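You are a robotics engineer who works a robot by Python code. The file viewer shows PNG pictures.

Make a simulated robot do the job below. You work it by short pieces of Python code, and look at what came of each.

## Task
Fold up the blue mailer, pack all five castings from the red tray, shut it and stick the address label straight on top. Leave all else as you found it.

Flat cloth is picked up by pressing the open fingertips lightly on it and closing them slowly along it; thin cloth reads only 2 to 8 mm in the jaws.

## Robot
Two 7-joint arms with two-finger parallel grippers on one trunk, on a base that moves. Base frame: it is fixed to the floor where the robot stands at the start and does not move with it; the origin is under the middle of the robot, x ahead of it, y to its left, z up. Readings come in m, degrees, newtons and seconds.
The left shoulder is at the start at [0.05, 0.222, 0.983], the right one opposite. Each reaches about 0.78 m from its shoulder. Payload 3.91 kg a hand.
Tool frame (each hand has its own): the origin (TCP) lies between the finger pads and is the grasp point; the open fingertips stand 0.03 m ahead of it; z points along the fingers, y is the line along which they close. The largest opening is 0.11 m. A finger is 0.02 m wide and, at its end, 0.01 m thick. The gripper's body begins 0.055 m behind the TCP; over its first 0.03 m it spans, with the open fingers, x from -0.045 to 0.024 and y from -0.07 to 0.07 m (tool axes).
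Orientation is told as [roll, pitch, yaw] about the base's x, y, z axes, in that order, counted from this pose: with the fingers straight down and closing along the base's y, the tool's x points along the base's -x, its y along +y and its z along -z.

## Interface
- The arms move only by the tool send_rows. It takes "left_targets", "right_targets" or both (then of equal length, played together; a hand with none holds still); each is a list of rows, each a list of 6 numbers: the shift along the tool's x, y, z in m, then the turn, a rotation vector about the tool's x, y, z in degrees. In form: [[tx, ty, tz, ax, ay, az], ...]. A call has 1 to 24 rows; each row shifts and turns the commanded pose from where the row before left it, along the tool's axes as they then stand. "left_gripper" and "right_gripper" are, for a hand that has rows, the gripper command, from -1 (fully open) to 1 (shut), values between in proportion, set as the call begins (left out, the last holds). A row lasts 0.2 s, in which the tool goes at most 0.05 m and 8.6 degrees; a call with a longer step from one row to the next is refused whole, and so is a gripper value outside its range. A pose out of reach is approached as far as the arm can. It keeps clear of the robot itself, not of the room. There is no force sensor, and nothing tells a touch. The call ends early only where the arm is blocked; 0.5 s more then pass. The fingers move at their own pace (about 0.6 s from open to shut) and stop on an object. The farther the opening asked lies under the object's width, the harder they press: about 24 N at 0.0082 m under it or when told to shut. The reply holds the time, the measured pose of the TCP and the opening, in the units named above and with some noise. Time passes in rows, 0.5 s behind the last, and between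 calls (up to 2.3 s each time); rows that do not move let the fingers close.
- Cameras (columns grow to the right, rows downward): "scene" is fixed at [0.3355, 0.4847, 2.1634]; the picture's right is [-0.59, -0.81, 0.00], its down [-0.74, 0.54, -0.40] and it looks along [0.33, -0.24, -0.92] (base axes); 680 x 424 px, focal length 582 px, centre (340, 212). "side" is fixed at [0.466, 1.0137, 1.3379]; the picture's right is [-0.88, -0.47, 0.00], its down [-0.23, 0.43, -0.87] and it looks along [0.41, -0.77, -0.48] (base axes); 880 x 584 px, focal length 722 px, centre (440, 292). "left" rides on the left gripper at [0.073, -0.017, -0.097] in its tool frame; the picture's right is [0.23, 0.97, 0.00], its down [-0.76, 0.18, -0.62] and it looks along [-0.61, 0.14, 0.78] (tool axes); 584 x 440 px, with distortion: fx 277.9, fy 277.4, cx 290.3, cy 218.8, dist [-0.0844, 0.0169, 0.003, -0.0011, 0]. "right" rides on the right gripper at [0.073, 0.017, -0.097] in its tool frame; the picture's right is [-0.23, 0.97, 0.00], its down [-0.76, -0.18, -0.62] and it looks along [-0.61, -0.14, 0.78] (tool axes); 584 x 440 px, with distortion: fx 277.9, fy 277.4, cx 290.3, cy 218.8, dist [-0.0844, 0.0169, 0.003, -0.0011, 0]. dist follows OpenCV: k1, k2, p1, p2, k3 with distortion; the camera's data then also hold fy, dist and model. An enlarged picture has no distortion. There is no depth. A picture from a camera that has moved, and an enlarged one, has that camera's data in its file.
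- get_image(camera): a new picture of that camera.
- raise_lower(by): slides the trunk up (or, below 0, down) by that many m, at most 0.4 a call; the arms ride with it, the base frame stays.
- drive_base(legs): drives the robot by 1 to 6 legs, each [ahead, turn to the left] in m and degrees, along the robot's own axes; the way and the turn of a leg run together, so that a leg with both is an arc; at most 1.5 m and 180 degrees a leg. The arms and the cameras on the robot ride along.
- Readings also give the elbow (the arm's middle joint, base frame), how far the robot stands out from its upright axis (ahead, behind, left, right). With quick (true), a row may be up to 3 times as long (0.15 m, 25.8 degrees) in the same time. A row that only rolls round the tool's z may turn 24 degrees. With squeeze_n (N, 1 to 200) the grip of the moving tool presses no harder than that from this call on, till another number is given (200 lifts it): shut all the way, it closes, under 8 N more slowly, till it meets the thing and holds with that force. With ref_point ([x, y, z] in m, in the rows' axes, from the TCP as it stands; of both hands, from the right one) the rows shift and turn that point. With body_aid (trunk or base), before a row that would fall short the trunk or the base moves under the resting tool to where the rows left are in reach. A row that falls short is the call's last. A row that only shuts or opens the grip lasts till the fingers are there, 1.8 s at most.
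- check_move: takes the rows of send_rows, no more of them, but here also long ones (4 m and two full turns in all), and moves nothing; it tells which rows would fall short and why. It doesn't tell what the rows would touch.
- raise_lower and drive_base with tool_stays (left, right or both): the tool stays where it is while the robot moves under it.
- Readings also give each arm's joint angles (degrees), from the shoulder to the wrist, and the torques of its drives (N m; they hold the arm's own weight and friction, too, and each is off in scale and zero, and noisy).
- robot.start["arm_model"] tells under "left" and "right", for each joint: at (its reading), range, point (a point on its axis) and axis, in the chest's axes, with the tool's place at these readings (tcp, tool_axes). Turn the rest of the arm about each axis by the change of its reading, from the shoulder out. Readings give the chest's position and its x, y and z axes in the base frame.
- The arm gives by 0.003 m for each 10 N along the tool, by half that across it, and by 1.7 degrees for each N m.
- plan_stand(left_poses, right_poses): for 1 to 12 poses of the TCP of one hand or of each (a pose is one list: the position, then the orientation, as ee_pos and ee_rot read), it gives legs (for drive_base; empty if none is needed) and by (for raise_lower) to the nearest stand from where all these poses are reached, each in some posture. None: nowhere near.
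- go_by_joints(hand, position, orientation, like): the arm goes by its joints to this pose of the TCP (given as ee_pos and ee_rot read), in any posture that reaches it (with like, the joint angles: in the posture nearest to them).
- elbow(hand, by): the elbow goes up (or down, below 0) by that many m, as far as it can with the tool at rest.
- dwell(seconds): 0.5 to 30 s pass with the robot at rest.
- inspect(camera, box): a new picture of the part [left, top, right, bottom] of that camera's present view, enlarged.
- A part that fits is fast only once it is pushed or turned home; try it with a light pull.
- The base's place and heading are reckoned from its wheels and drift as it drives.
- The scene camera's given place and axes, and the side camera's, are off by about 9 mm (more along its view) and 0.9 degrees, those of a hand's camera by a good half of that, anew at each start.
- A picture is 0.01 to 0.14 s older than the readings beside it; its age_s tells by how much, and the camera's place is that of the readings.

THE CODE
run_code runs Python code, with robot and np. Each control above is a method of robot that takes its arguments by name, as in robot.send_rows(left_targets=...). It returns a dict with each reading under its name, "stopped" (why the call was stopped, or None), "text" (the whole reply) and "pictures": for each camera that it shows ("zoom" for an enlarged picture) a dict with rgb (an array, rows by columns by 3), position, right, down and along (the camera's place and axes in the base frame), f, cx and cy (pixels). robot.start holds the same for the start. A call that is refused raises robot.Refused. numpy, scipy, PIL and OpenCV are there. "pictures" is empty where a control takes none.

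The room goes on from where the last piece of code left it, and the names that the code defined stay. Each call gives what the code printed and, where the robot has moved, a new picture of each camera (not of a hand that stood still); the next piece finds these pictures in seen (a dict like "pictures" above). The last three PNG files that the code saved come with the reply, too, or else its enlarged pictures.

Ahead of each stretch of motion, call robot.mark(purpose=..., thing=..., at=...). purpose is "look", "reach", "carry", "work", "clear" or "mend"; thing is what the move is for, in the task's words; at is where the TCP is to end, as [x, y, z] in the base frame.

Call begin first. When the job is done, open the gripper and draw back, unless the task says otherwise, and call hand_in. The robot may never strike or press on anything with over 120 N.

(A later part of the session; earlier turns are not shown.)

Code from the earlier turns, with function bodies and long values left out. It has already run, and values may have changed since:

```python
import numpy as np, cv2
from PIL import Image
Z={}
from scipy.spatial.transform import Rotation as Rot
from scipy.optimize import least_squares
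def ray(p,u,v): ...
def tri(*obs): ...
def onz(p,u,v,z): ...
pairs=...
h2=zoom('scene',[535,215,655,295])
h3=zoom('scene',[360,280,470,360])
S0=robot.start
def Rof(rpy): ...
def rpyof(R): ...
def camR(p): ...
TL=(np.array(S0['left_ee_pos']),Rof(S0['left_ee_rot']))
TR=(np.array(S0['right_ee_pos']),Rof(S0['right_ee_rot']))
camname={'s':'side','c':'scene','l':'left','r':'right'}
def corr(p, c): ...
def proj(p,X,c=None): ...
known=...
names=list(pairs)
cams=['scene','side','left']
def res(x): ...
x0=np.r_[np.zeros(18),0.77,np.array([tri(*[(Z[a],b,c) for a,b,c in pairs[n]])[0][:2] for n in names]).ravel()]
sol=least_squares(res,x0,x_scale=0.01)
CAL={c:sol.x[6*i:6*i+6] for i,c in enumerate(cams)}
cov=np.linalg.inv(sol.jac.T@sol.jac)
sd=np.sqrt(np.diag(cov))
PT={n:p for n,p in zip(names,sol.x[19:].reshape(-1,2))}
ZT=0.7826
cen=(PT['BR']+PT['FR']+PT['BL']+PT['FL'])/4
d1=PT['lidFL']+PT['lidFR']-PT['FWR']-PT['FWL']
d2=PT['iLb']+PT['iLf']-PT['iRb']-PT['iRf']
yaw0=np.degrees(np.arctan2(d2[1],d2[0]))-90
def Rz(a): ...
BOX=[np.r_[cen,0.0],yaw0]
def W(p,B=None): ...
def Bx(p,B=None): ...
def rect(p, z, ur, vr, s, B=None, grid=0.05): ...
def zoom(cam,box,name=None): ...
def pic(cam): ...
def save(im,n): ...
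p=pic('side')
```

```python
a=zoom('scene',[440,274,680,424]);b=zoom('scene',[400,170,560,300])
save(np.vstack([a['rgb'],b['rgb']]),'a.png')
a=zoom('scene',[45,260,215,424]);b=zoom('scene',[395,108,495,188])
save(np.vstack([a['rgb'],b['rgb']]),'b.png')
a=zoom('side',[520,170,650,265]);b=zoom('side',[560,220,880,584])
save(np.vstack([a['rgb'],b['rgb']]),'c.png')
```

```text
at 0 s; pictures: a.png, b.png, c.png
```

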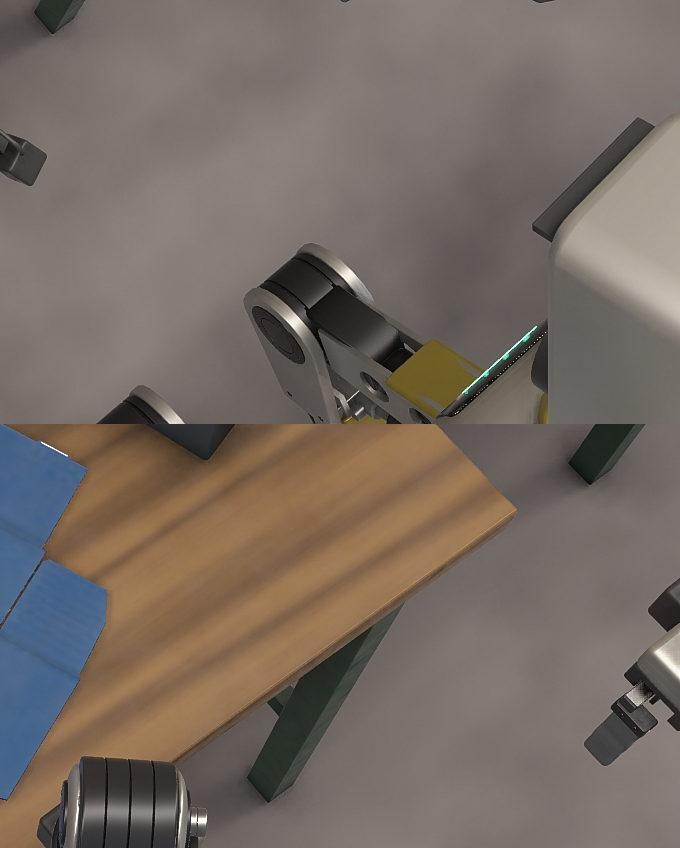

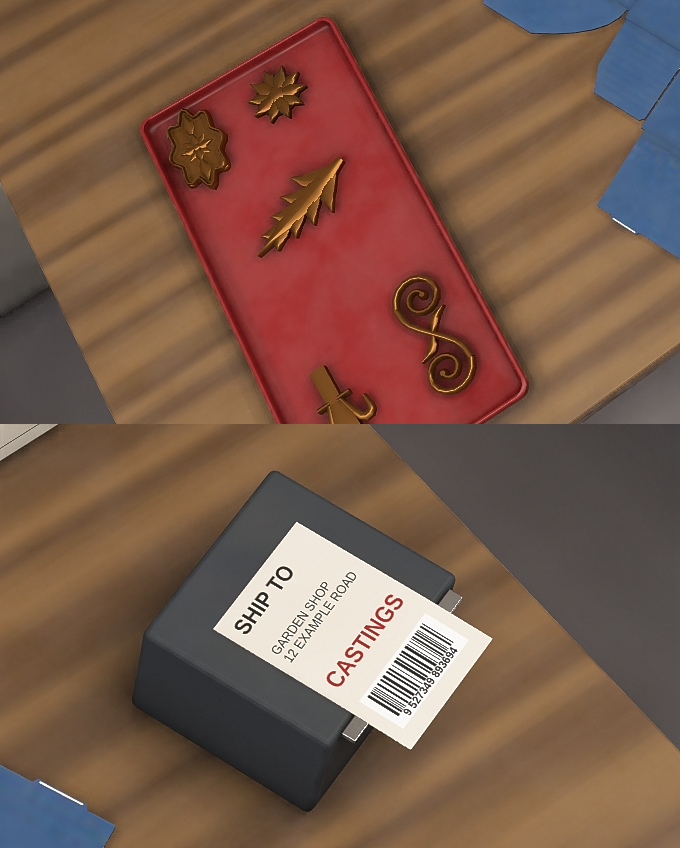

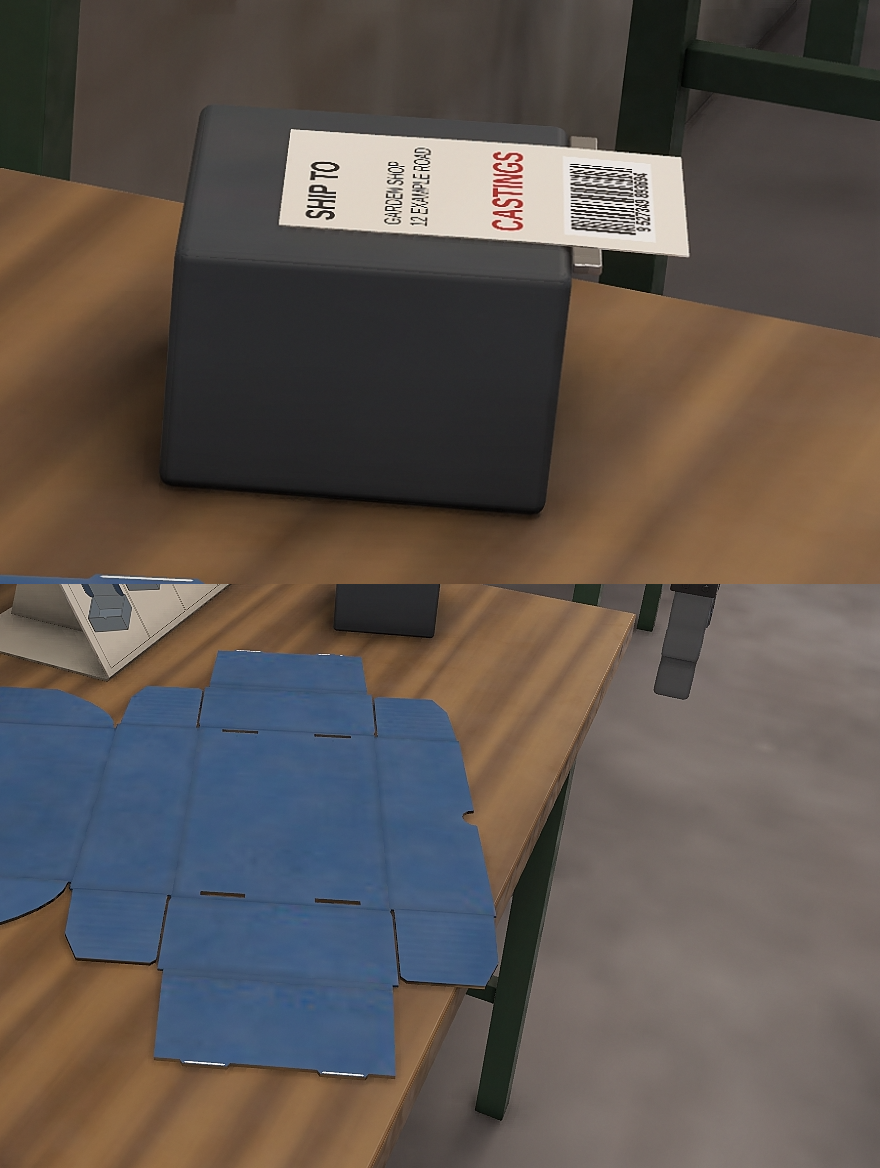

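```python
def cray(p,u,v):
    q=dict(p);o,R=corr(p,CAL[p['cam']]);q.update(position=o,right=R[:,0],down=R[:,1],along=R[:,2]);return ray(q,u,v)
def cz(p,u,v,z):
    o,d=cray(p,u,v);return o+d*(z-o[2])/d[2]
def ctri(*obs):
    A=np.zeros((3,3));b=np.zeros(3);rs=[cray(*o) for o in obs]
    for o,d in rs:
        M=np.eye(3)-np.outer(d,d);A+=M;b+=M@o
    X=np.linalg.solve(A,b)
    return X,np.array([np.linalg.norm(np.cross(X-o,d)) for o,d in rs])
sc=pic('scene');sd_=pic('side')
for z in [0.2,0.3,0.4,0.5,0.6,0.7,0.8,0.9,1.0,1.1,1.2]:
    print(z,'kneeR',cz(sc,548,376,z)[:2],'kneeL',cz(sc,488,424,z)[:2],'led',cz(sc,630,388,z)[:2],cz(sc,598,420,z)[:2],'cam',cz(sc,666,316,z)[:2],cz(sc,628,353,z)[:2])
print('leg foot',cz(sc,460,287,0),cz(sd_,638,553,0))
dz=zoom('scene',[395,108,495,188]);ds=zoom('side',[520,170,650,265])
for n,a,b in [('lab TL',(213,631-424),(279,225)),('lab TR',(297,521-424),(291,129)),('lab BL',(412,749-424),(689,256)),('lab BR',(492,638-424),(681,157))]:
    print(n,*ctri((dz,*a),(ds,*b)))
AM=S0['arm_model']
def fk(hand,q,full=False):
    m=AM[hand];T=np.eye(4);pts=[]
    for i in range(7):
        a=np.array(m['axis'][i]);a=a/np.linalg.norm(a);p=np.array(m['point'][i]);pts.append(T[:3,:3]@p+T[:3,3])
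        R=Rot.from_rotvec(a*np.radians(q[i]-m['at'][i])).as_matrix();M=np.eye(4);M[:3,:3]=R;M[:3,3]=p-R@p;T=T@M
    P=T[:3,:3]@np.array(m['tcp'])+T[:3,3];R=T[:3,:3]@np.array(m['tool_axes']).T
    return (P,R,pts) if full else (P,R)
for h in AM:
    P,R,pts=fk(h,AM[h]['at'],True);print(h,np.linalg.norm(pts[3]-pts[1]),np.linalg.norm(pts[5]-pts[3]),np.linalg.norm(P-pts[5]))
    for e in [2,10,20,144]:
        q=list(AM[h]['at']);q[3]=e;P,R,pts=fk(h,q,True);print(e,np.linalg.norm(pts[5]-pts[1]))
print(robot.plan_stand(left_poses=[[1.0,0.82,0.81,0,0,90],[0.763,0.254,0.9,0,0,90]])['text'])
```

```text
0.2 kneeR [ 0.1628 -0.2001] kneeL [0.1701 0.0583] led [-0.0233 -0.3858] [-0.0299 -0.2302] cam [ 0.0657 -0.6628] [ 0.0575 -0.4655]
0.3 kneeR [ 0.1713 -0.1651] kneeL [0.1782 0.0801] led [-0.0053 -0.3415] [-0.0116 -0.1938] cam [ 0.0791 -0.6045] [ 0.0714 -0.4172]
0.4 kneeR [ 0.1799 -0.1302] kneeL [0.1864 0.102 ] led [ 0.0127 -0.2972] [ 0.0067 -0.1573] cam [ 0.0926 -0.5462] [ 0.0853 -0.3688]
0.5 kneeR [ 0.1885 -0.0953] kneeL [0.1946 0.1239] led [ 0.0306 -0.2529] [ 0.025  -0.1209] cam [ 0.1061 -0.4879] [ 0.0992 -0.3205]
0.6 kneeR [ 0.197  -0.0604] kneeL [0.2028 0.1457] led [ 0.0486 -0.2086] [ 0.0433 -0.0844] cam [ 0.1196 -0.4295] [ 0.113  -0.2721]
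0.7 kneeR [ 0.2056 -0.0254] kneeL [0.211  0.1676] led [ 0.0666 -0.1642] [ 0.0616 -0.048 ] cam [ 0.133  -0.3712] [ 0.1269 -0.2238]
0.8 kneeR [0.2142 0.0095] kneeL [0.2192 0.1895] led [ 0.0845 -0.1199] [ 0.0799 -0.0115] cam [ 0.1465 -0.3129] [ 0.1408 -0.1755]
0.9 kneeR [0.2227 0.0444] kneeL [0.2274 0.2113] led [ 0.1025 -0.0756] [0.0982 0.0249] cam [ 0.16   -0.2546] [ 0.1547 -0.1271]
1.0 kneeR [0.2313 0.0793] kneeL [0.2356 0.2332] led [ 0.1205 -0.0313] [0.1165 0.0614] cam [ 0.1734 -0.1963] [ 0.1686 -0.0788]
1.1 kneeR [0.2399 0.1143] kneeL [0.2438 0.2551] led [0.1384 0.013 ] [0.1348 0.0978] cam [ 0.1869 -0.138 ] [ 0.1825 -0.0304]
1.2 kneeR [0.2484 0.1492] kneeL [0.252  0.2769] led [0.1564 0.0573] [0.1531 0.1343] cam [ 0.2004 -0.0797] [0.1964 0.0179]
leg foot [ 0.5867 -0.2366  0.    ] [ 0.609  -0.2326  0.    ]
lab TL [ 0.8313 -0.1197  0.8553] [0.0002 0.0002]
lab TR [ 0.8543 -0.1937  0.8549] [0.0001 0.0001]
lab BL [ 0.7236 -0.1548  0.8539] [0.0002 0.0002]
lab BR [ 0.7458 -0.2264  0.8545] [0.0001 0.0001]
left 0.298328376122688 0.2887468614548044 0.1900001315789018
2 0.5863258974460563
10 0.5869662008856067
20 0.5837472460997102
144 0.2191102024869486
right 0.29830222929103295 0.2886917560305455 0.19000002631578766
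2 0.5862356750913188
10 0.5868883904027691
20 0.5836854829002037
144 0.21924708030966425
legs: [[0.0, 45.0], [0.6364, 0.0], [0.0, -75.0]]
by: -0.1
at 0 s; pictures: scene, side, 032_zoom.png, 033_zoom.png
```

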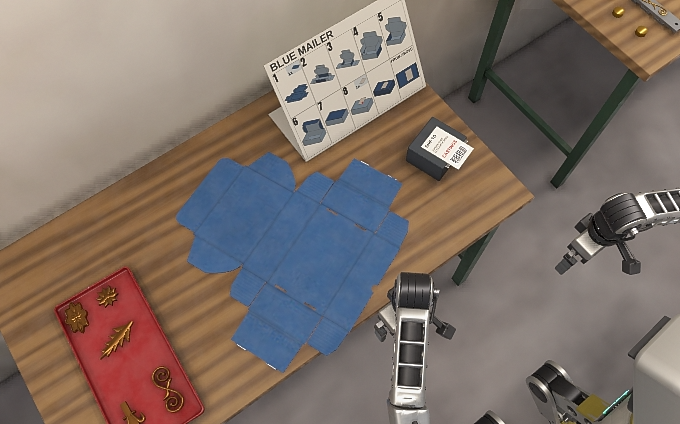

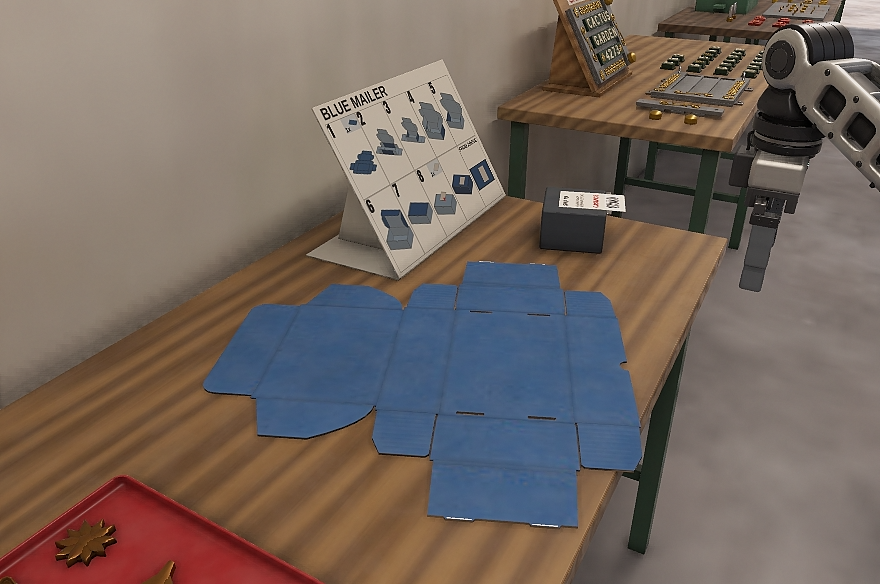

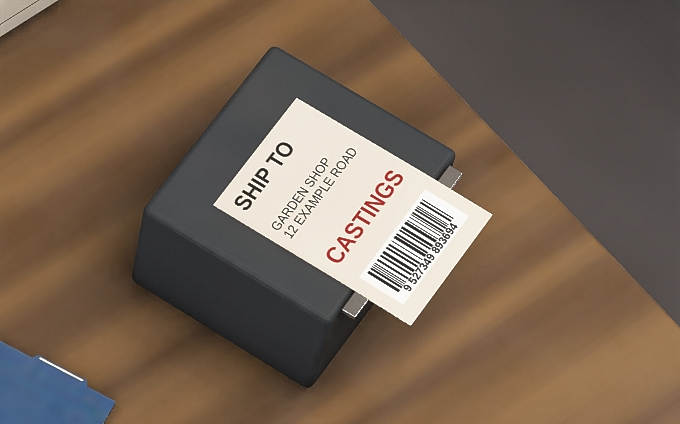

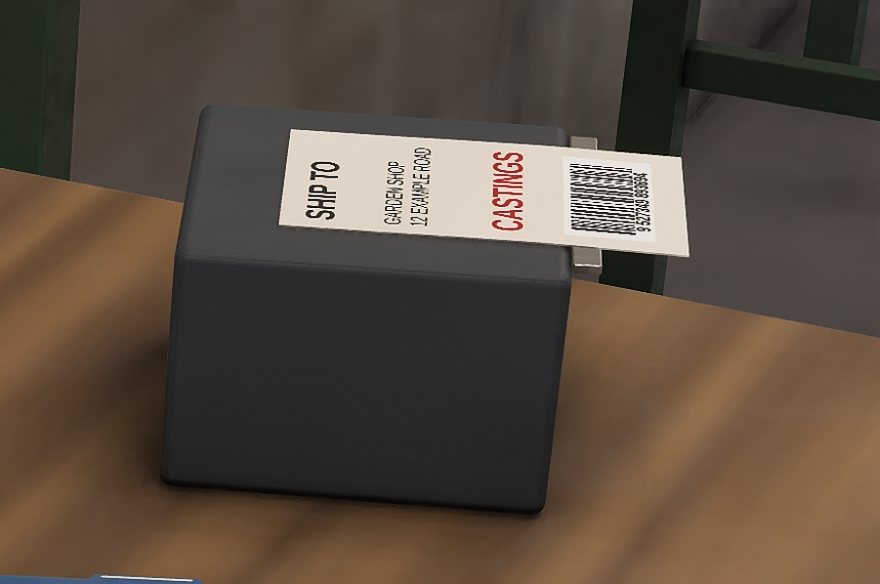

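```python
from scipy.spatial.transform import Slerp
LAST=dict(S0);CMD={}
def meas(h,r=None):
    r=r or LAST;return np.array(r[h+'_ee_pos'],float),Rof(r[h+'_ee_rot'])
def sync(*hs):
    for h in hs or ('left','right'): CMD[h]=meas(h)
sync()
def upd(r):
    for k,v in r.items():
        if k not in('pictures',): LAST[k]=v
    return r
def rows_from(start,poses):
    p,R=start;out=[]
    for p2,R2 in poses:
        out.append([float(x) for x in np.r_[R.T@(p2-p),Rot.from_matrix(R.T@R2).as_rotvec(degrees=True)]]);p,R=p2,R2
    return out
def ang(A,B): return np.degrees(Rot.from_matrix(A.T@B).magnitude())
def seg(a,b,n):
    rv=Rot.from_matrix(a[1].T@b[1]).as_rotvec()
    return [(a[0]+(b[0]-a[0])*t,a[1]@Rot.from_rotvec(rv*t).as_matrix()) for t in np.arange(1,n+1)/n]
def path(start,keys,v=0.04,w=8.0,n=None,smooth=0):
    # keys: poses; even pace, corners rounded by `smooth` passes
    ks=[start]+list(keys);dense=[start];cost=[0]
    for a,b in zip(ks[:-1],ks[1:]):
        c=max(np.linalg.norm(b[0]-a[0])/v,ang(a[1],b[1])/w,1e-3);m=max(1,int(np.ceil(c*8)))
        dense+=seg(a,b,m);cost+=list(cost[-1]+c*np.arange(1,m+1)/m)
    cost=np.array(cost);N=n or max(1,int(np.ceil(cost[-1]-1e-6)))
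    P=np.array([d[0] for d in dense])
    for _ in range(smooth): P[1:-1]=(P[:-2]+2*P[1:-1]+P[2:])/4
    ts=np.arange(1,N+1)/N*cost[-1];ts[-1]=cost[-1]
    RR=Slerp(cost,Rot.from_matrix([d[1] for d in dense]))(ts).as_matrix()
    return [(np.array([np.interp(t,cost,P[:,i]) for i in range(3)]),R) for t,R in zip(ts,RR)]
def status():
    for h in('left','right'):
        p,R=meas(h);e=(p-CMD[h][0])@Rz(BOX[1])*1000
        print(h,'box mm',((Bx(p)-[0,0,TAB])*1000).round(1),'err',e.round(1),'rot err %.1f'%ang(R,CMD[h][1]),'w %.1f'%(LAST[h+'_width']*1000),'q',np.round(LAST[h+'_joint angles']).astype(int))
    print('chest',LAST['chest position'],'t',LAST['clock'])
PICS=[]
def send(left=None,right=None,lg=None,rg=None,quiet=False,**kw):
    L={'left':list(left or []),'right':list(right or [])};N=max(len(L['left']),len(L['right']))
    for h in L:
        if L[h]: L[h]+=[L[h][-1]]*(N-len(L[h]))
    nch=int(np.ceil(N/24));sz=int(np.ceil(N/nch))
    for i in range(0,N,sz):
        a=dict(kw)
        for h,g in(('left',lg),('right',rg)):
            if L[h]:
                a[h+'_targets']=rows_from(CMD[h],L[h][i:i+sz])
                if g is not None and i==0: a[h+'_gripper']=float(g)
        r=upd(robot.send_rows(**a))
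        for h in L:
            if L[h]: CMD[h]=L[h][i:i+sz][-1]
        ex=[l for l in r['text'].split('\n') if not any(l.startswith(s) for s in('clock','left_','right_','trunk tr','robot x','stands','chest'))]
        if any(s.strip() for s in ex) and not quiet: print('  >',' | '.join(ex))
        for c,p in r['pictures'].items(): p['cam']=c
        PICS.append(r['pictures'])
        if r['stopped']:
            print('STOPPED',r['stopped']);status();raise RuntimeError('stopped')
    if not quiet: status()
    return r
def check(left=None,right=None):
    for h,ps in(('left',left),('right',right)):
        if ps:
            k=int(np.ceil(len(ps)/24));q=ps[::-1][::k][::-1]
            print(h,robot.check_move(**{h+'_targets':rows_from(CMD[h],q)})['text'])
def gw(w): return float(np.clip(1-2*w/110,-1,1))   # opening in mm -> command
TAB=ZT-0.003
def BW(p): return W(np.array(p,float)/1000+[0,0,TAB])     # box mm -> world
def Rb(yaw=0,tu=0,tv=0):
    # hand yawed about the vertical, then its top leaned toward +u by tu and toward +v by tv (degrees)
    return Rz(BOX[1])@Rot.from_euler('x',-tv,degrees=True).as_matrix()@Rot.from_euler('y',tu,degrees=True).as_matrix()@Rof([0,0,yaw])
def at(p,R,tool=(0,0,30)):
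    # pose that puts the tool-frame point `tool` (mm) at box point p (mm)
    return (BW(p)-R@np.array(tool,float)/1000,R)

robot.mark(purpose='reach',thing='blue mailer',at=[0.70,0.30,1.14])
r=upd(robot.raise_lower(by=0.13));print(r['text'])
r=upd(robot.drive_base(legs=[[0.354,24.0]]));print(r['text'])
sync();status()
```

```text
clock: 2.2
left_ee_pos: [0.4892, 0.231, 1.14]
left_ee_rot: [0.0, 0.0, 0.1]
left_width: 0.1099
left_joint angles: [113.0, 37.5, -84.2, 74.7, -76.7, 113.5, -139.0]
left_joint torques: [14.53, -2.03, 5.88, -1.25, -0.01, 0.04, -0.05]
left_elbow: [0.2767, 0.3891, 1.2109]
right_ee_pos: [0.3704, -0.1596, 1.1511]
right_ee_rot: [-0.1, 0.0, 0.0]
right_width: 0.1102
right_joint angles: [112.8, 39.5, -73.3, 102.0, -64.0, 115.3, -108.8]
right_joint torques: [11.95, -0.94, 5.87, -2.25, -0.03, 0.15, 0.08]
right_elbow: [0.2738, -0.3993, 1.2093]
trunk travel left (down, up): [-0.355, 0.127]
robot x, y, heading: [0.0013, -0.0004, -0.0]
stands out: [0.537, 0.293, 0.453, 0.464]
chest position: [-0.0002, 0.0008, 1.1097]
chest axes: [[1.0, 0.0, -0.0001], [0.0, 1.0, 0.0], [0.0001, 0.0, 1.0]]
clock: 4.6
left_ee_pos: [0.6991, 0.481, 1.1393]
left_ee_rot: [0.0, -0.1, 23.7]
left_width: 0.1099
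left_joint angles: [113.0, 37.3, -84.2, 74.4, -76.7, 113.6, -139.1]
left_joint torques: [14.66, -1.11, 5.09, -0.62, -0.17, -0.13, 0.02]
left_elbow: [0.4428, 0.5388, 1.2107]
right_ee_pos: [0.7478, 0.0774, 1.1534]
right_ee_rot: [-0.1, 0.0, 23.7]
right_width: 0.1102
right_joint angles: [112.9, 39.4, -73.3, 101.8, -63.9, 115.4, -108.9]
right_joint torques: [11.7, -0.46, 5.68, -1.5, -0.12, -0.11, 0.02]
right_elbow: [0.7465, -0.1831, 1.2108]
trunk travel left (down, up): [-0.353, 0.129]
robot x, y, heading: [0.3404, 0.0711, 23.8]
stands out: [0.537, 0.293, 0.452, 0.464]
chest position: [0.3431, 0.0741, 1.1113]
chest axes: [[0.9156, 0.402, 0.0003], [-0.402, 0.9156, 0.0], [-0.0003, -0.0002, 1.0]]
left box mm [ 25.5 235.  359.7] err [0. 0. 0.] rot err 0.0 w 109.9 q [ 113   37  -84   74  -77  114 -139]
right box mm [ -80.4 -157.5  373.8] err [0. 0. 0.] rot err 0.0 w 110.2 q [ 113   39  -73  102  -64  115 -109]
chest [0.3431, 0.0741, 1.1113] t 4.6
at 5 s; pictures: scene, right, left, side
```

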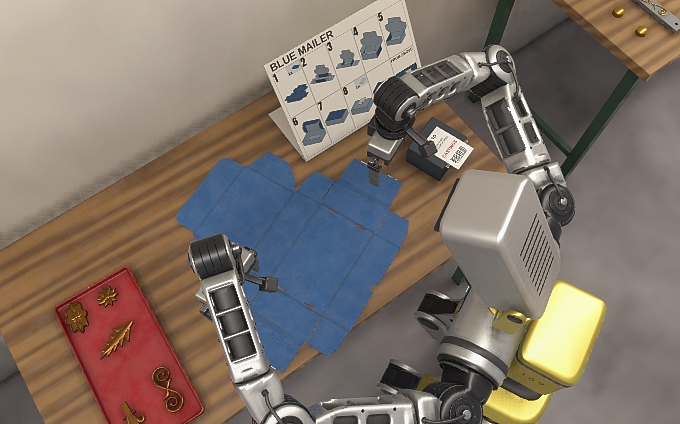

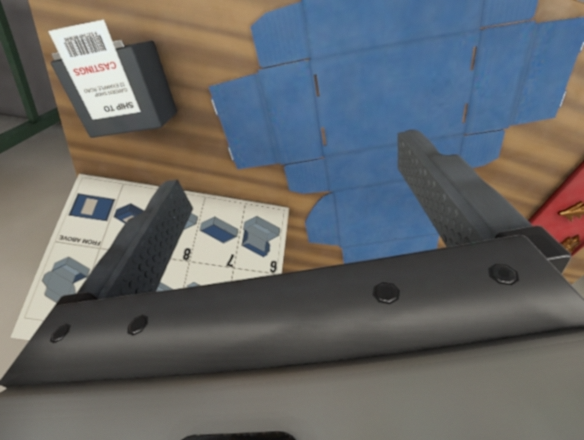

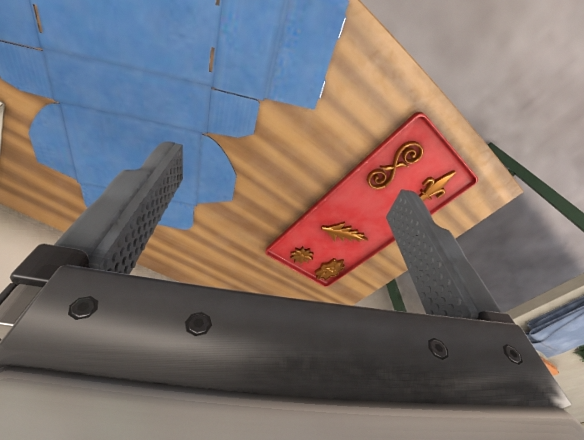

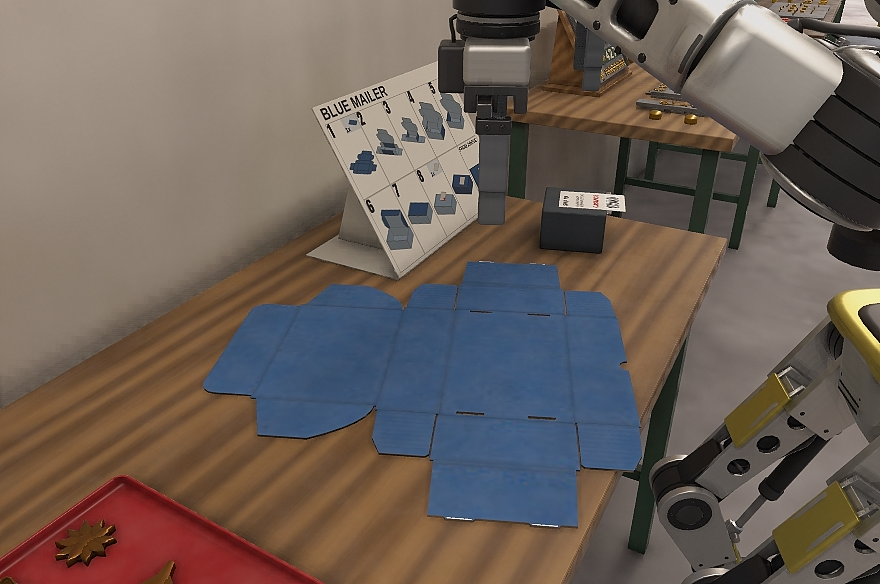

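```python
def mirror(poly): return [(u,-v) for u,v in poly]
HU,HV,EV,LV=81.,127.3,124.5,116.5
ear=[(85,EV),(85,199),(88,202),(141,202),(153,178),(157,EV)]
dust=[(161,LV),(163.5,130),(171,144),(185,159),(205,173),(230,185),(287,185),(310,LV)]
tuck=[(317,112),(370,112),(381,108),(387,101),(389,92)];tuck=tuck+mirror(tuck)[::-1]
inner=[(78.5,212),(75.2,287.6),(59,287.6),(56.5,290.8),(29.5,290.8),(27,287.6),(-27,287.6),(-29.5,290.8),(-56.5,290.8),(-59,287.6),(-75.2,287.6),(-78.5,212)]
notch=[(-159+10.5*np.sin(t),10.5*np.cos(t)) for t in np.linspace(0,np.pi,6)]
PAN={'base':(None,None,None,[(HU,HV),(-HU,HV),(-HU,-HV),(HU,-HV)]),
 'F':('base',(-HU,0),(0,1,0),[(-HU,EV),(-159,EV)]+notch+[(-159,-EV),(-HU,-EV)]),
 'B':('base',(HU,0),(0,-1,0),[(HU,EV),(159,EV),(159,-EV),(HU,-EV)]),
 'lid':('B',(159,0),(0,-1,0),[(159,LV),(317.5,LV),(317.5,-LV),(159,-LV)]),
 'tuck':('lid',(317,0),(0,-1,0),tuck)}
for s,n in((1,'L'),(-1,'R')):
    m=(lambda p:p) if s>0 else mirror
    PAN['eB'+n]=('B',(0,s*EV),(s,0,0),m(ear));PAN['eF'+n]=('F',(0,s*EV),(s,0,0),m([(-u,v) for u,v in ear]))
    PAN['d'+n]=('lid',(0,s*LV),(s,0,0),m(dust))
    PAN['o'+n]=('base',(0,s*HV),(s,0,0),m([(82.3,HV),(82.3,206),(-82.3,206),(-82.3,HV)]))
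    PAN['s'+n]=('o'+n,(0,s*206),(s,0,0),m([(78.5,206),(78.5,212),(-78.5,212),(-78.5,206)]))
    PAN['i'+n]=('s'+n,(0,s*212),(s,0,0),m(inner))
ANG={k:0. for k in PAN}
def panT(A=None):
    A=A or ANG;T={'base':np.eye(4)}
    for k,(par,pt,ax,_) in PAN.items():
        if par is None: continue
        R=Rot.from_rotvec(np.array(ax,float)*np.radians(A[k])).as_matrix();p=np.array([*pt,1.5]);M=np.eye(4);M[:3,:3]=R;M[:3,3]=p-R@p;T[k]=T[par]@M
    return T
def pp(k,u,v,z=3.,A=None,T=None):
    T=T or panT(A);return (T[k]@[u,v,z,1])[:3]
def BWb(P,B=None): return W(np.array(P,float)/1000+[0,0,TAB],B)
def overlay(p,A=None,B=None,scale=1,col=(255,255,0),only=None):
    im=cv2.resize(p['rgb'],None,fx=scale,fy=scale,interpolation=cv2.INTER_CUBIC).copy();T=panT(A);ov=im.copy();o,R=corr(p,CAL[p['cam']])
    for k,(_,_,_,poly) in PAN.items():
        if only and k not in only: continue
        n=W(T[k][:3,2],[np.zeros(3),(B or BOX)[1]]);c=BWb(pp(k,*poly[0],T=T),B);zz=3. if n@(o-c)>0 else 0.
        P=np.array([pp(k,u,v,zz,T=T) for u,v in poly+poly[:1]]);P=np.vstack([np.linspace(a,b,12) for a,b in zip(P[:-1],P[1:])]);X=BWb(P,B)
        Y=(X-o)@R;ok=(Y[:,2]>0.02)&(np.hypot(Y[:,0],Y[:,1])<1.6*Y[:,2]);q=(proj(p,X)*scale-0.5)*16
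        for i in range(len(q)-1):
            if ok[i] and ok[i+1] and np.abs(q[i:i+2]).max()<1e6: cv2.line(ov,tuple(q[i].astype(int)),tuple(q[i+1].astype(int)),col,1,cv2.LINE_AA,4)
    return cv2.addWeighted(im,0.35,ov,0.65,0)
Z['l2']=zoom('left',[0,0,350,260]);Z['r2']=zoom('right',[200,0,584,270]);Z['s4']=zoom('side',[195,250,655,545])
save(overlay(Z['l2'],scale=2),'a.png');save(overlay(Z['r2'],scale=2),'b.png');save(overlay(Z['s4'],scale=1.5),'c.png')
```

```text
at 5 s; pictures: a.png, b.png, c.png
```

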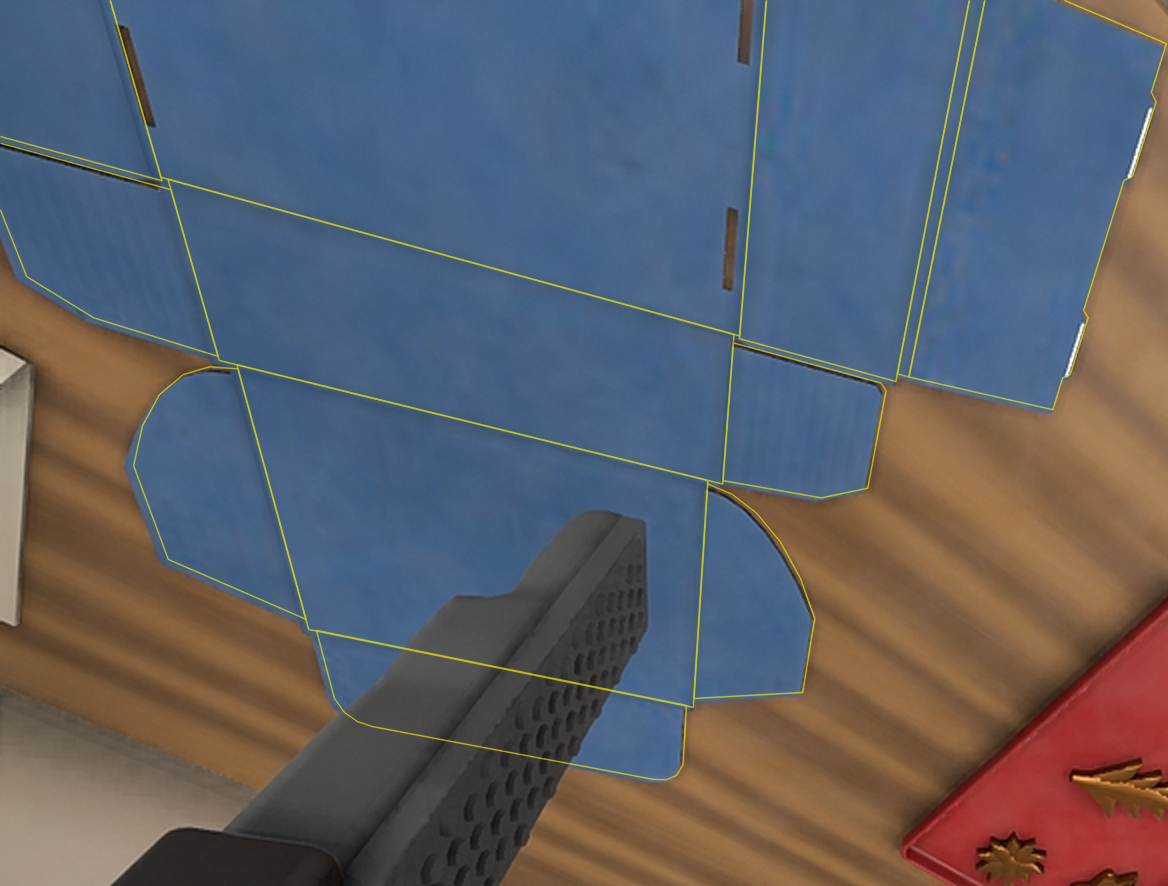

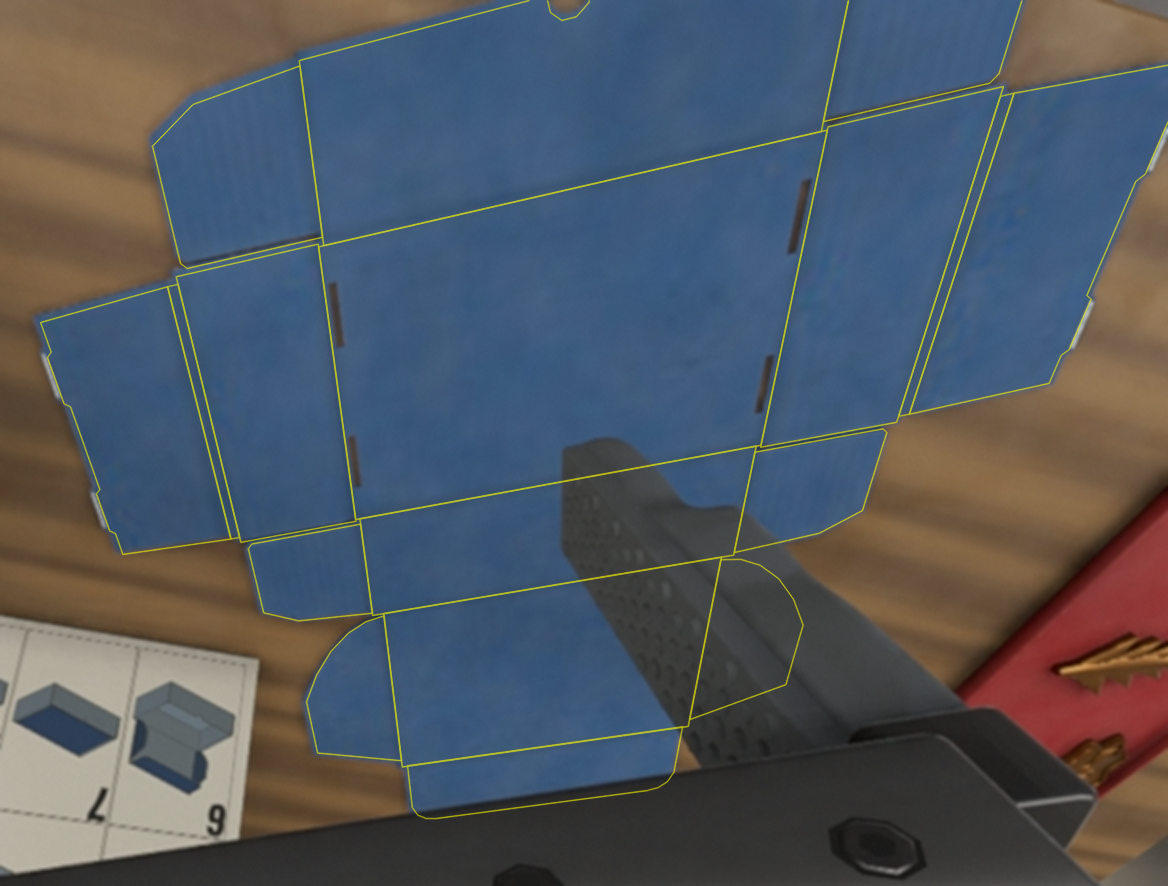

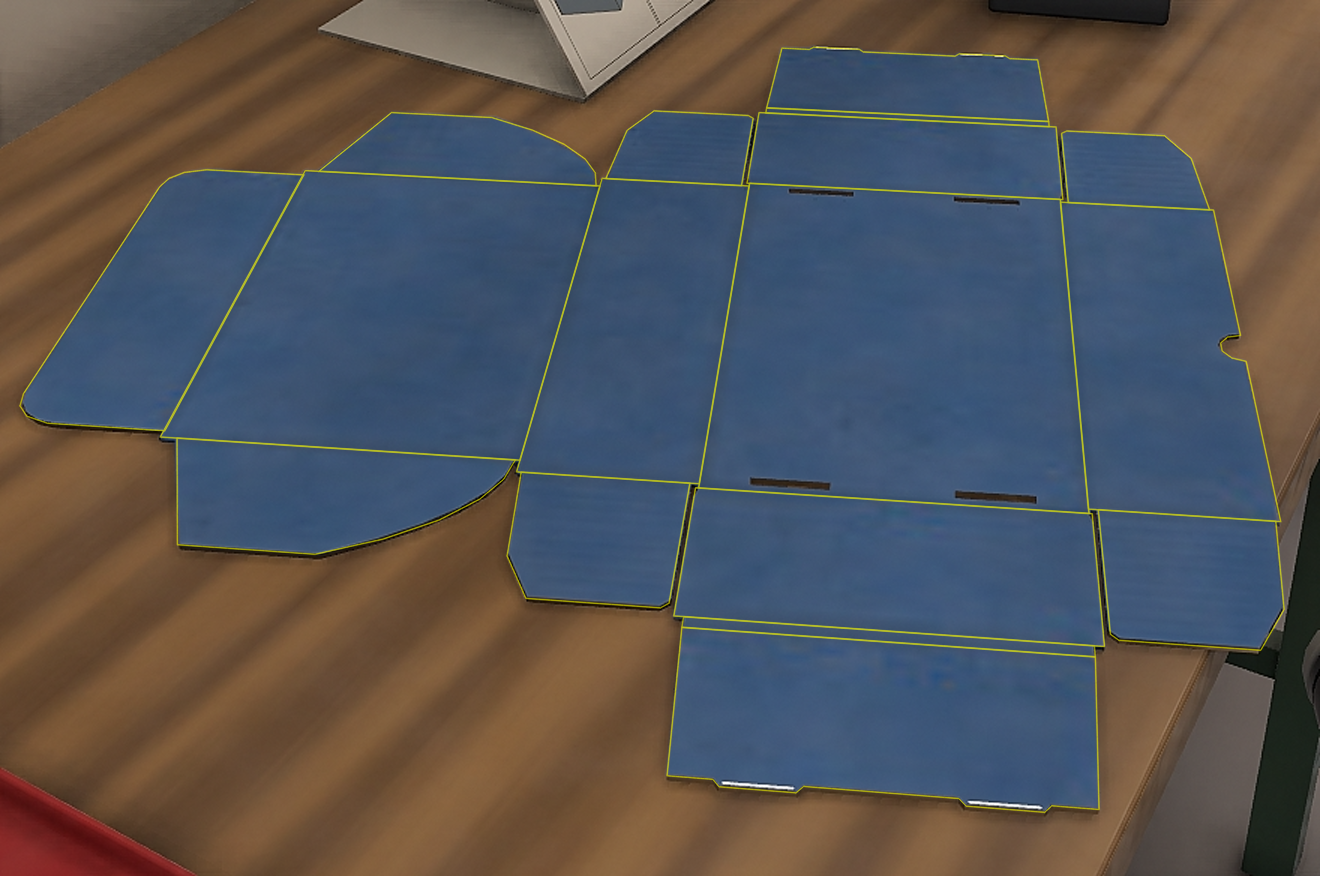

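```python
RH=Rb(0);holdR=lambda z: at((0,-115,z),RH)
RL=Rb(90,tu=-3)
pre=at((-164,60,22),RL,(0,55,30))
pl=path(CMD['left'],[(pre[0]+[0,0,0.06],RL),pre],smooth=10,n=14)
pr=path(CMD['right'],[holdR(70),holdR(22)],smooth=10,n=14)
pl=path(CMD['left'],[(pre[0]+[0,0,0.03],RL),pre],smooth=10)
pr=path(CMD['right'],[holdR(70),holdR(22)],smooth=10,n=len(pl))
check(pl,pr)
```

```text
left every row is in reach
right every row is in reach
at 5 s; pictures: scene, side
```

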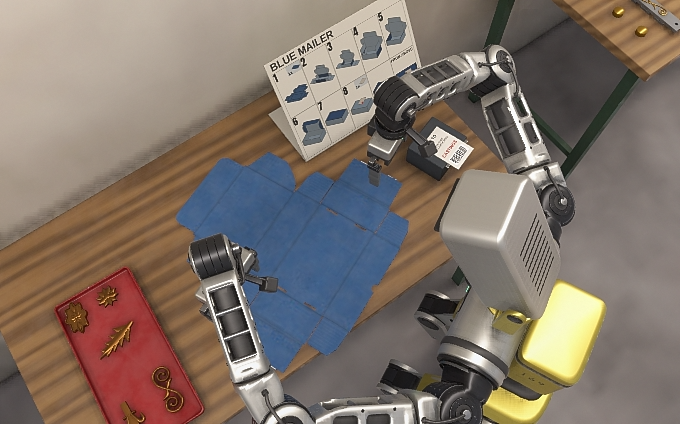

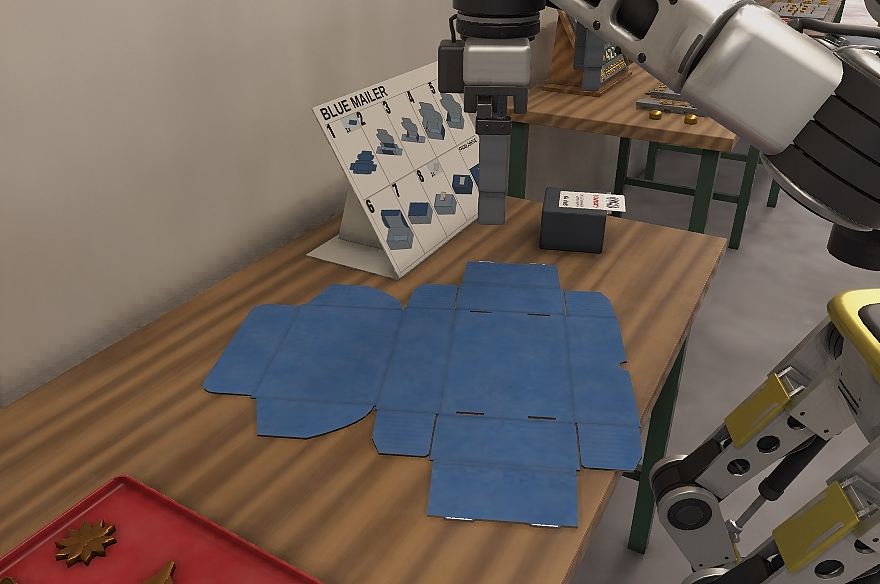

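```python
robot.mark(purpose='reach',thing='blue mailer: base and front wall',at=list(map(float,pre[0])))
r=send(pl,pr)
print(LAST['left_joint torques'],LAST['right_joint torques'])
Z['l3']=pic('left');Z['r3']=pic('right')
save(overlay(Z['l3'],scale=2),'a.png');save(overlay(Z['r3'],scale=2),'b.png')
```

```text
> left joints allow a turn about the tool's z of: [170.0, -170.0] | right joints allow a turn about the tool's z of: [290.0, -50.0]
left box mm [-110.2   60.9   55.8] err [0.5 0.9 1. ] rot err 0.1 w 109.9 q [  92   26 -110  117 -100   72    1]
right box mm [  -1.8 -114.6   51. ] err [-1.8  0.4 -1. ] rot err 0.3 w 110.2 q [  86   32 -103   95  -95   76 -114]
chest [0.3436, 0.0742, 1.1122] t 7.4
[12.21, -0.48, 5.38, -0.03, -0.22, -0.1, -0.05] [13.65, 0.63, 6.52, 0.44, -0.17, -0.07, 0.07]
at 7 s; pictures: scene, right, left, side, a.png, b.png
```

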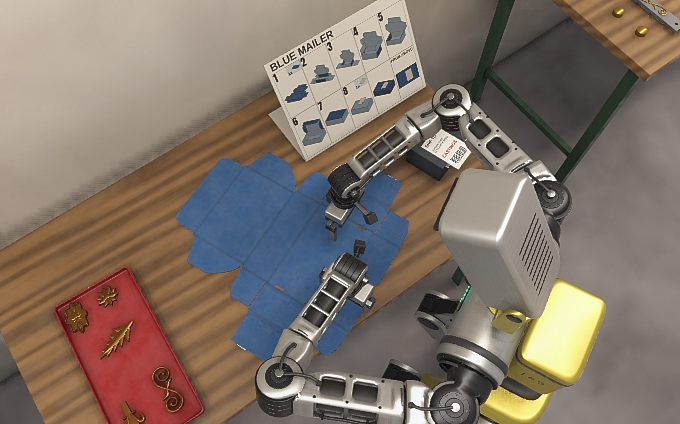

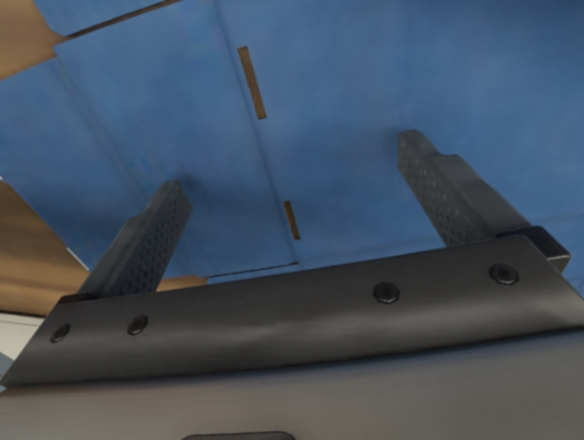

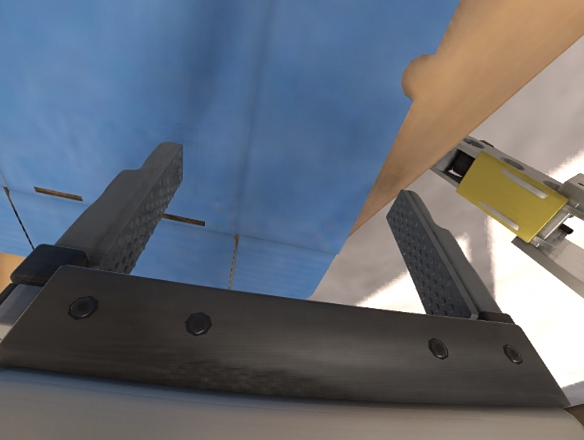

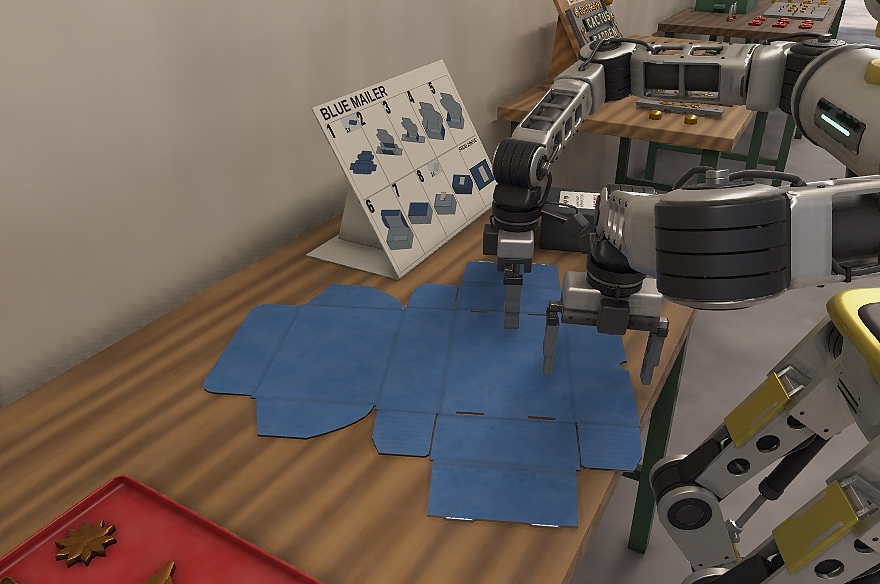

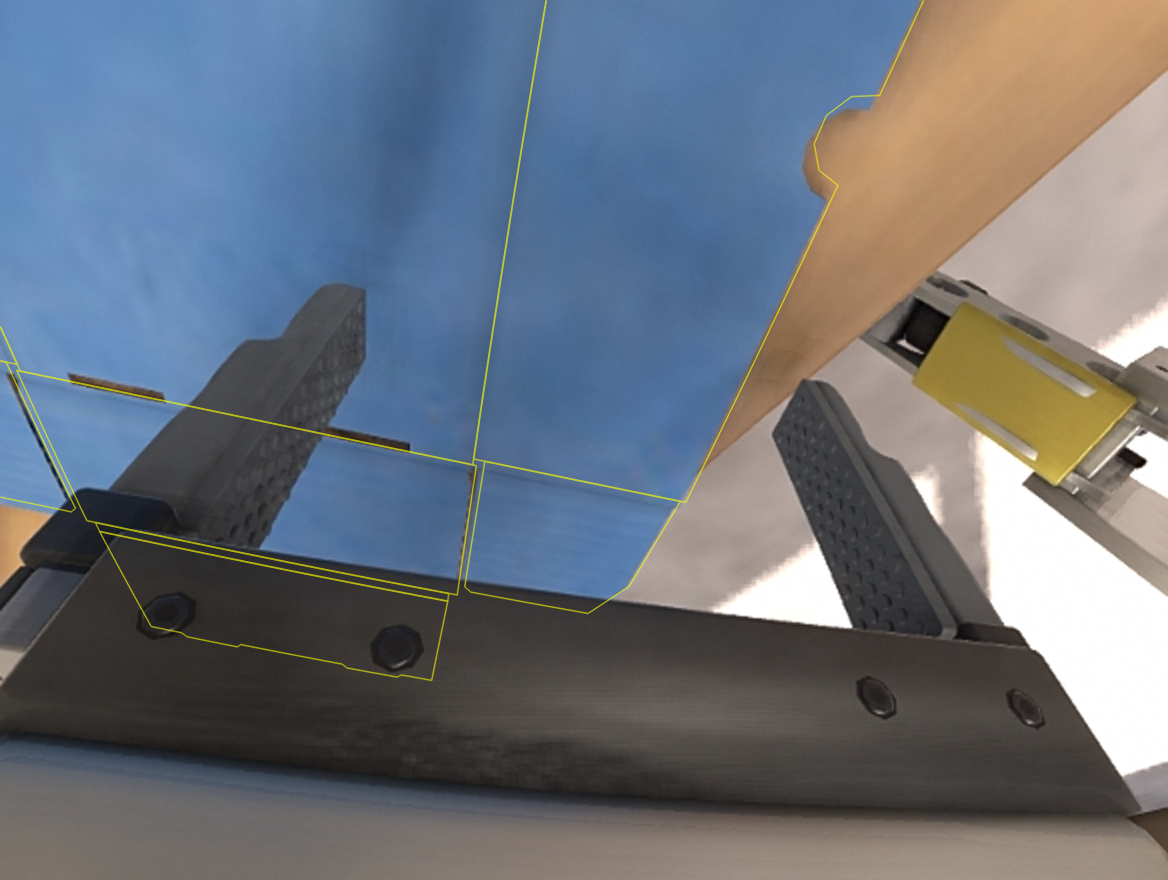

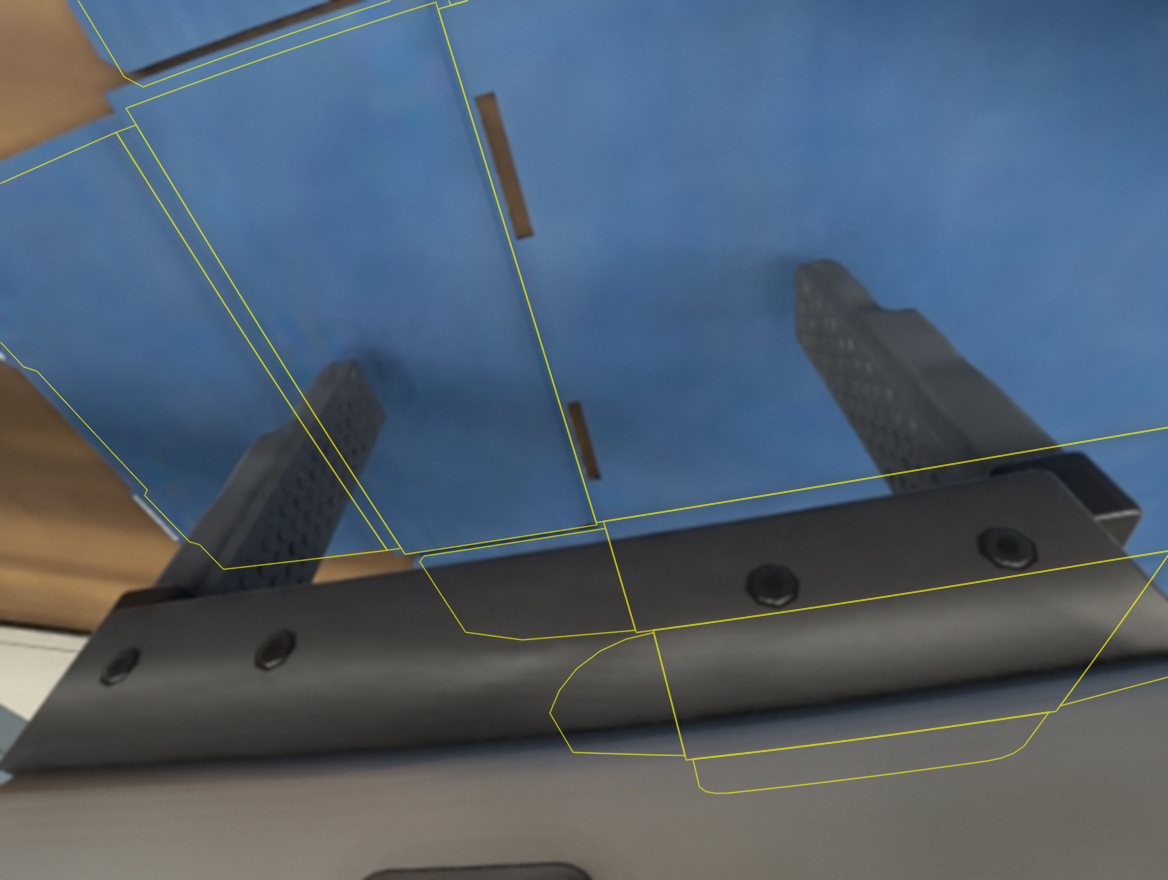

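```python
for i in range(4):
    r=robot.get_image(camera='left');print(list(r.keys()),r['pictures']['left']['position'],r['pictures']['left']['along'])
print(r['text'])
Z['l4']=zoom('left',[0,100,300,320]);Z['l5']=zoom('left',[300,20,500,290])
save(np.vstack([cv2.resize(Z[k]['rgb'],None,fx=2,fy=2,interpolation=cv2.INTER_CUBIC) for k in('l4','l5')]),'a.png')
Z['s5']=zoom('side',[480,260,690,400]);save(cv2.resize(Z['s5']['rgb'],None,fx=1.5,fy=1.5,interpolation=cv2.INTER_CUBIC),'b.png')
```

```text
['stopped', 'text', 'taken', 'pictures'] [0.6761 0.2066 0.9337] [-0.3206  0.5244 -0.7889]
['stopped', 'text', 'taken', 'pictures'] [0.6761 0.2066 0.9337] [-0.3206  0.5244 -0.7889]
['stopped', 'text', 'taken', 'pictures'] [0.6761 0.2066 0.9337] [-0.3206  0.5244 -0.7889]
['stopped', 'text', 'taken', 'pictures'] [0.6761 0.2066 0.9337] [-0.3206  0.5244 -0.7889]
taken
at 7 s; pictures: a.png, b.png
```

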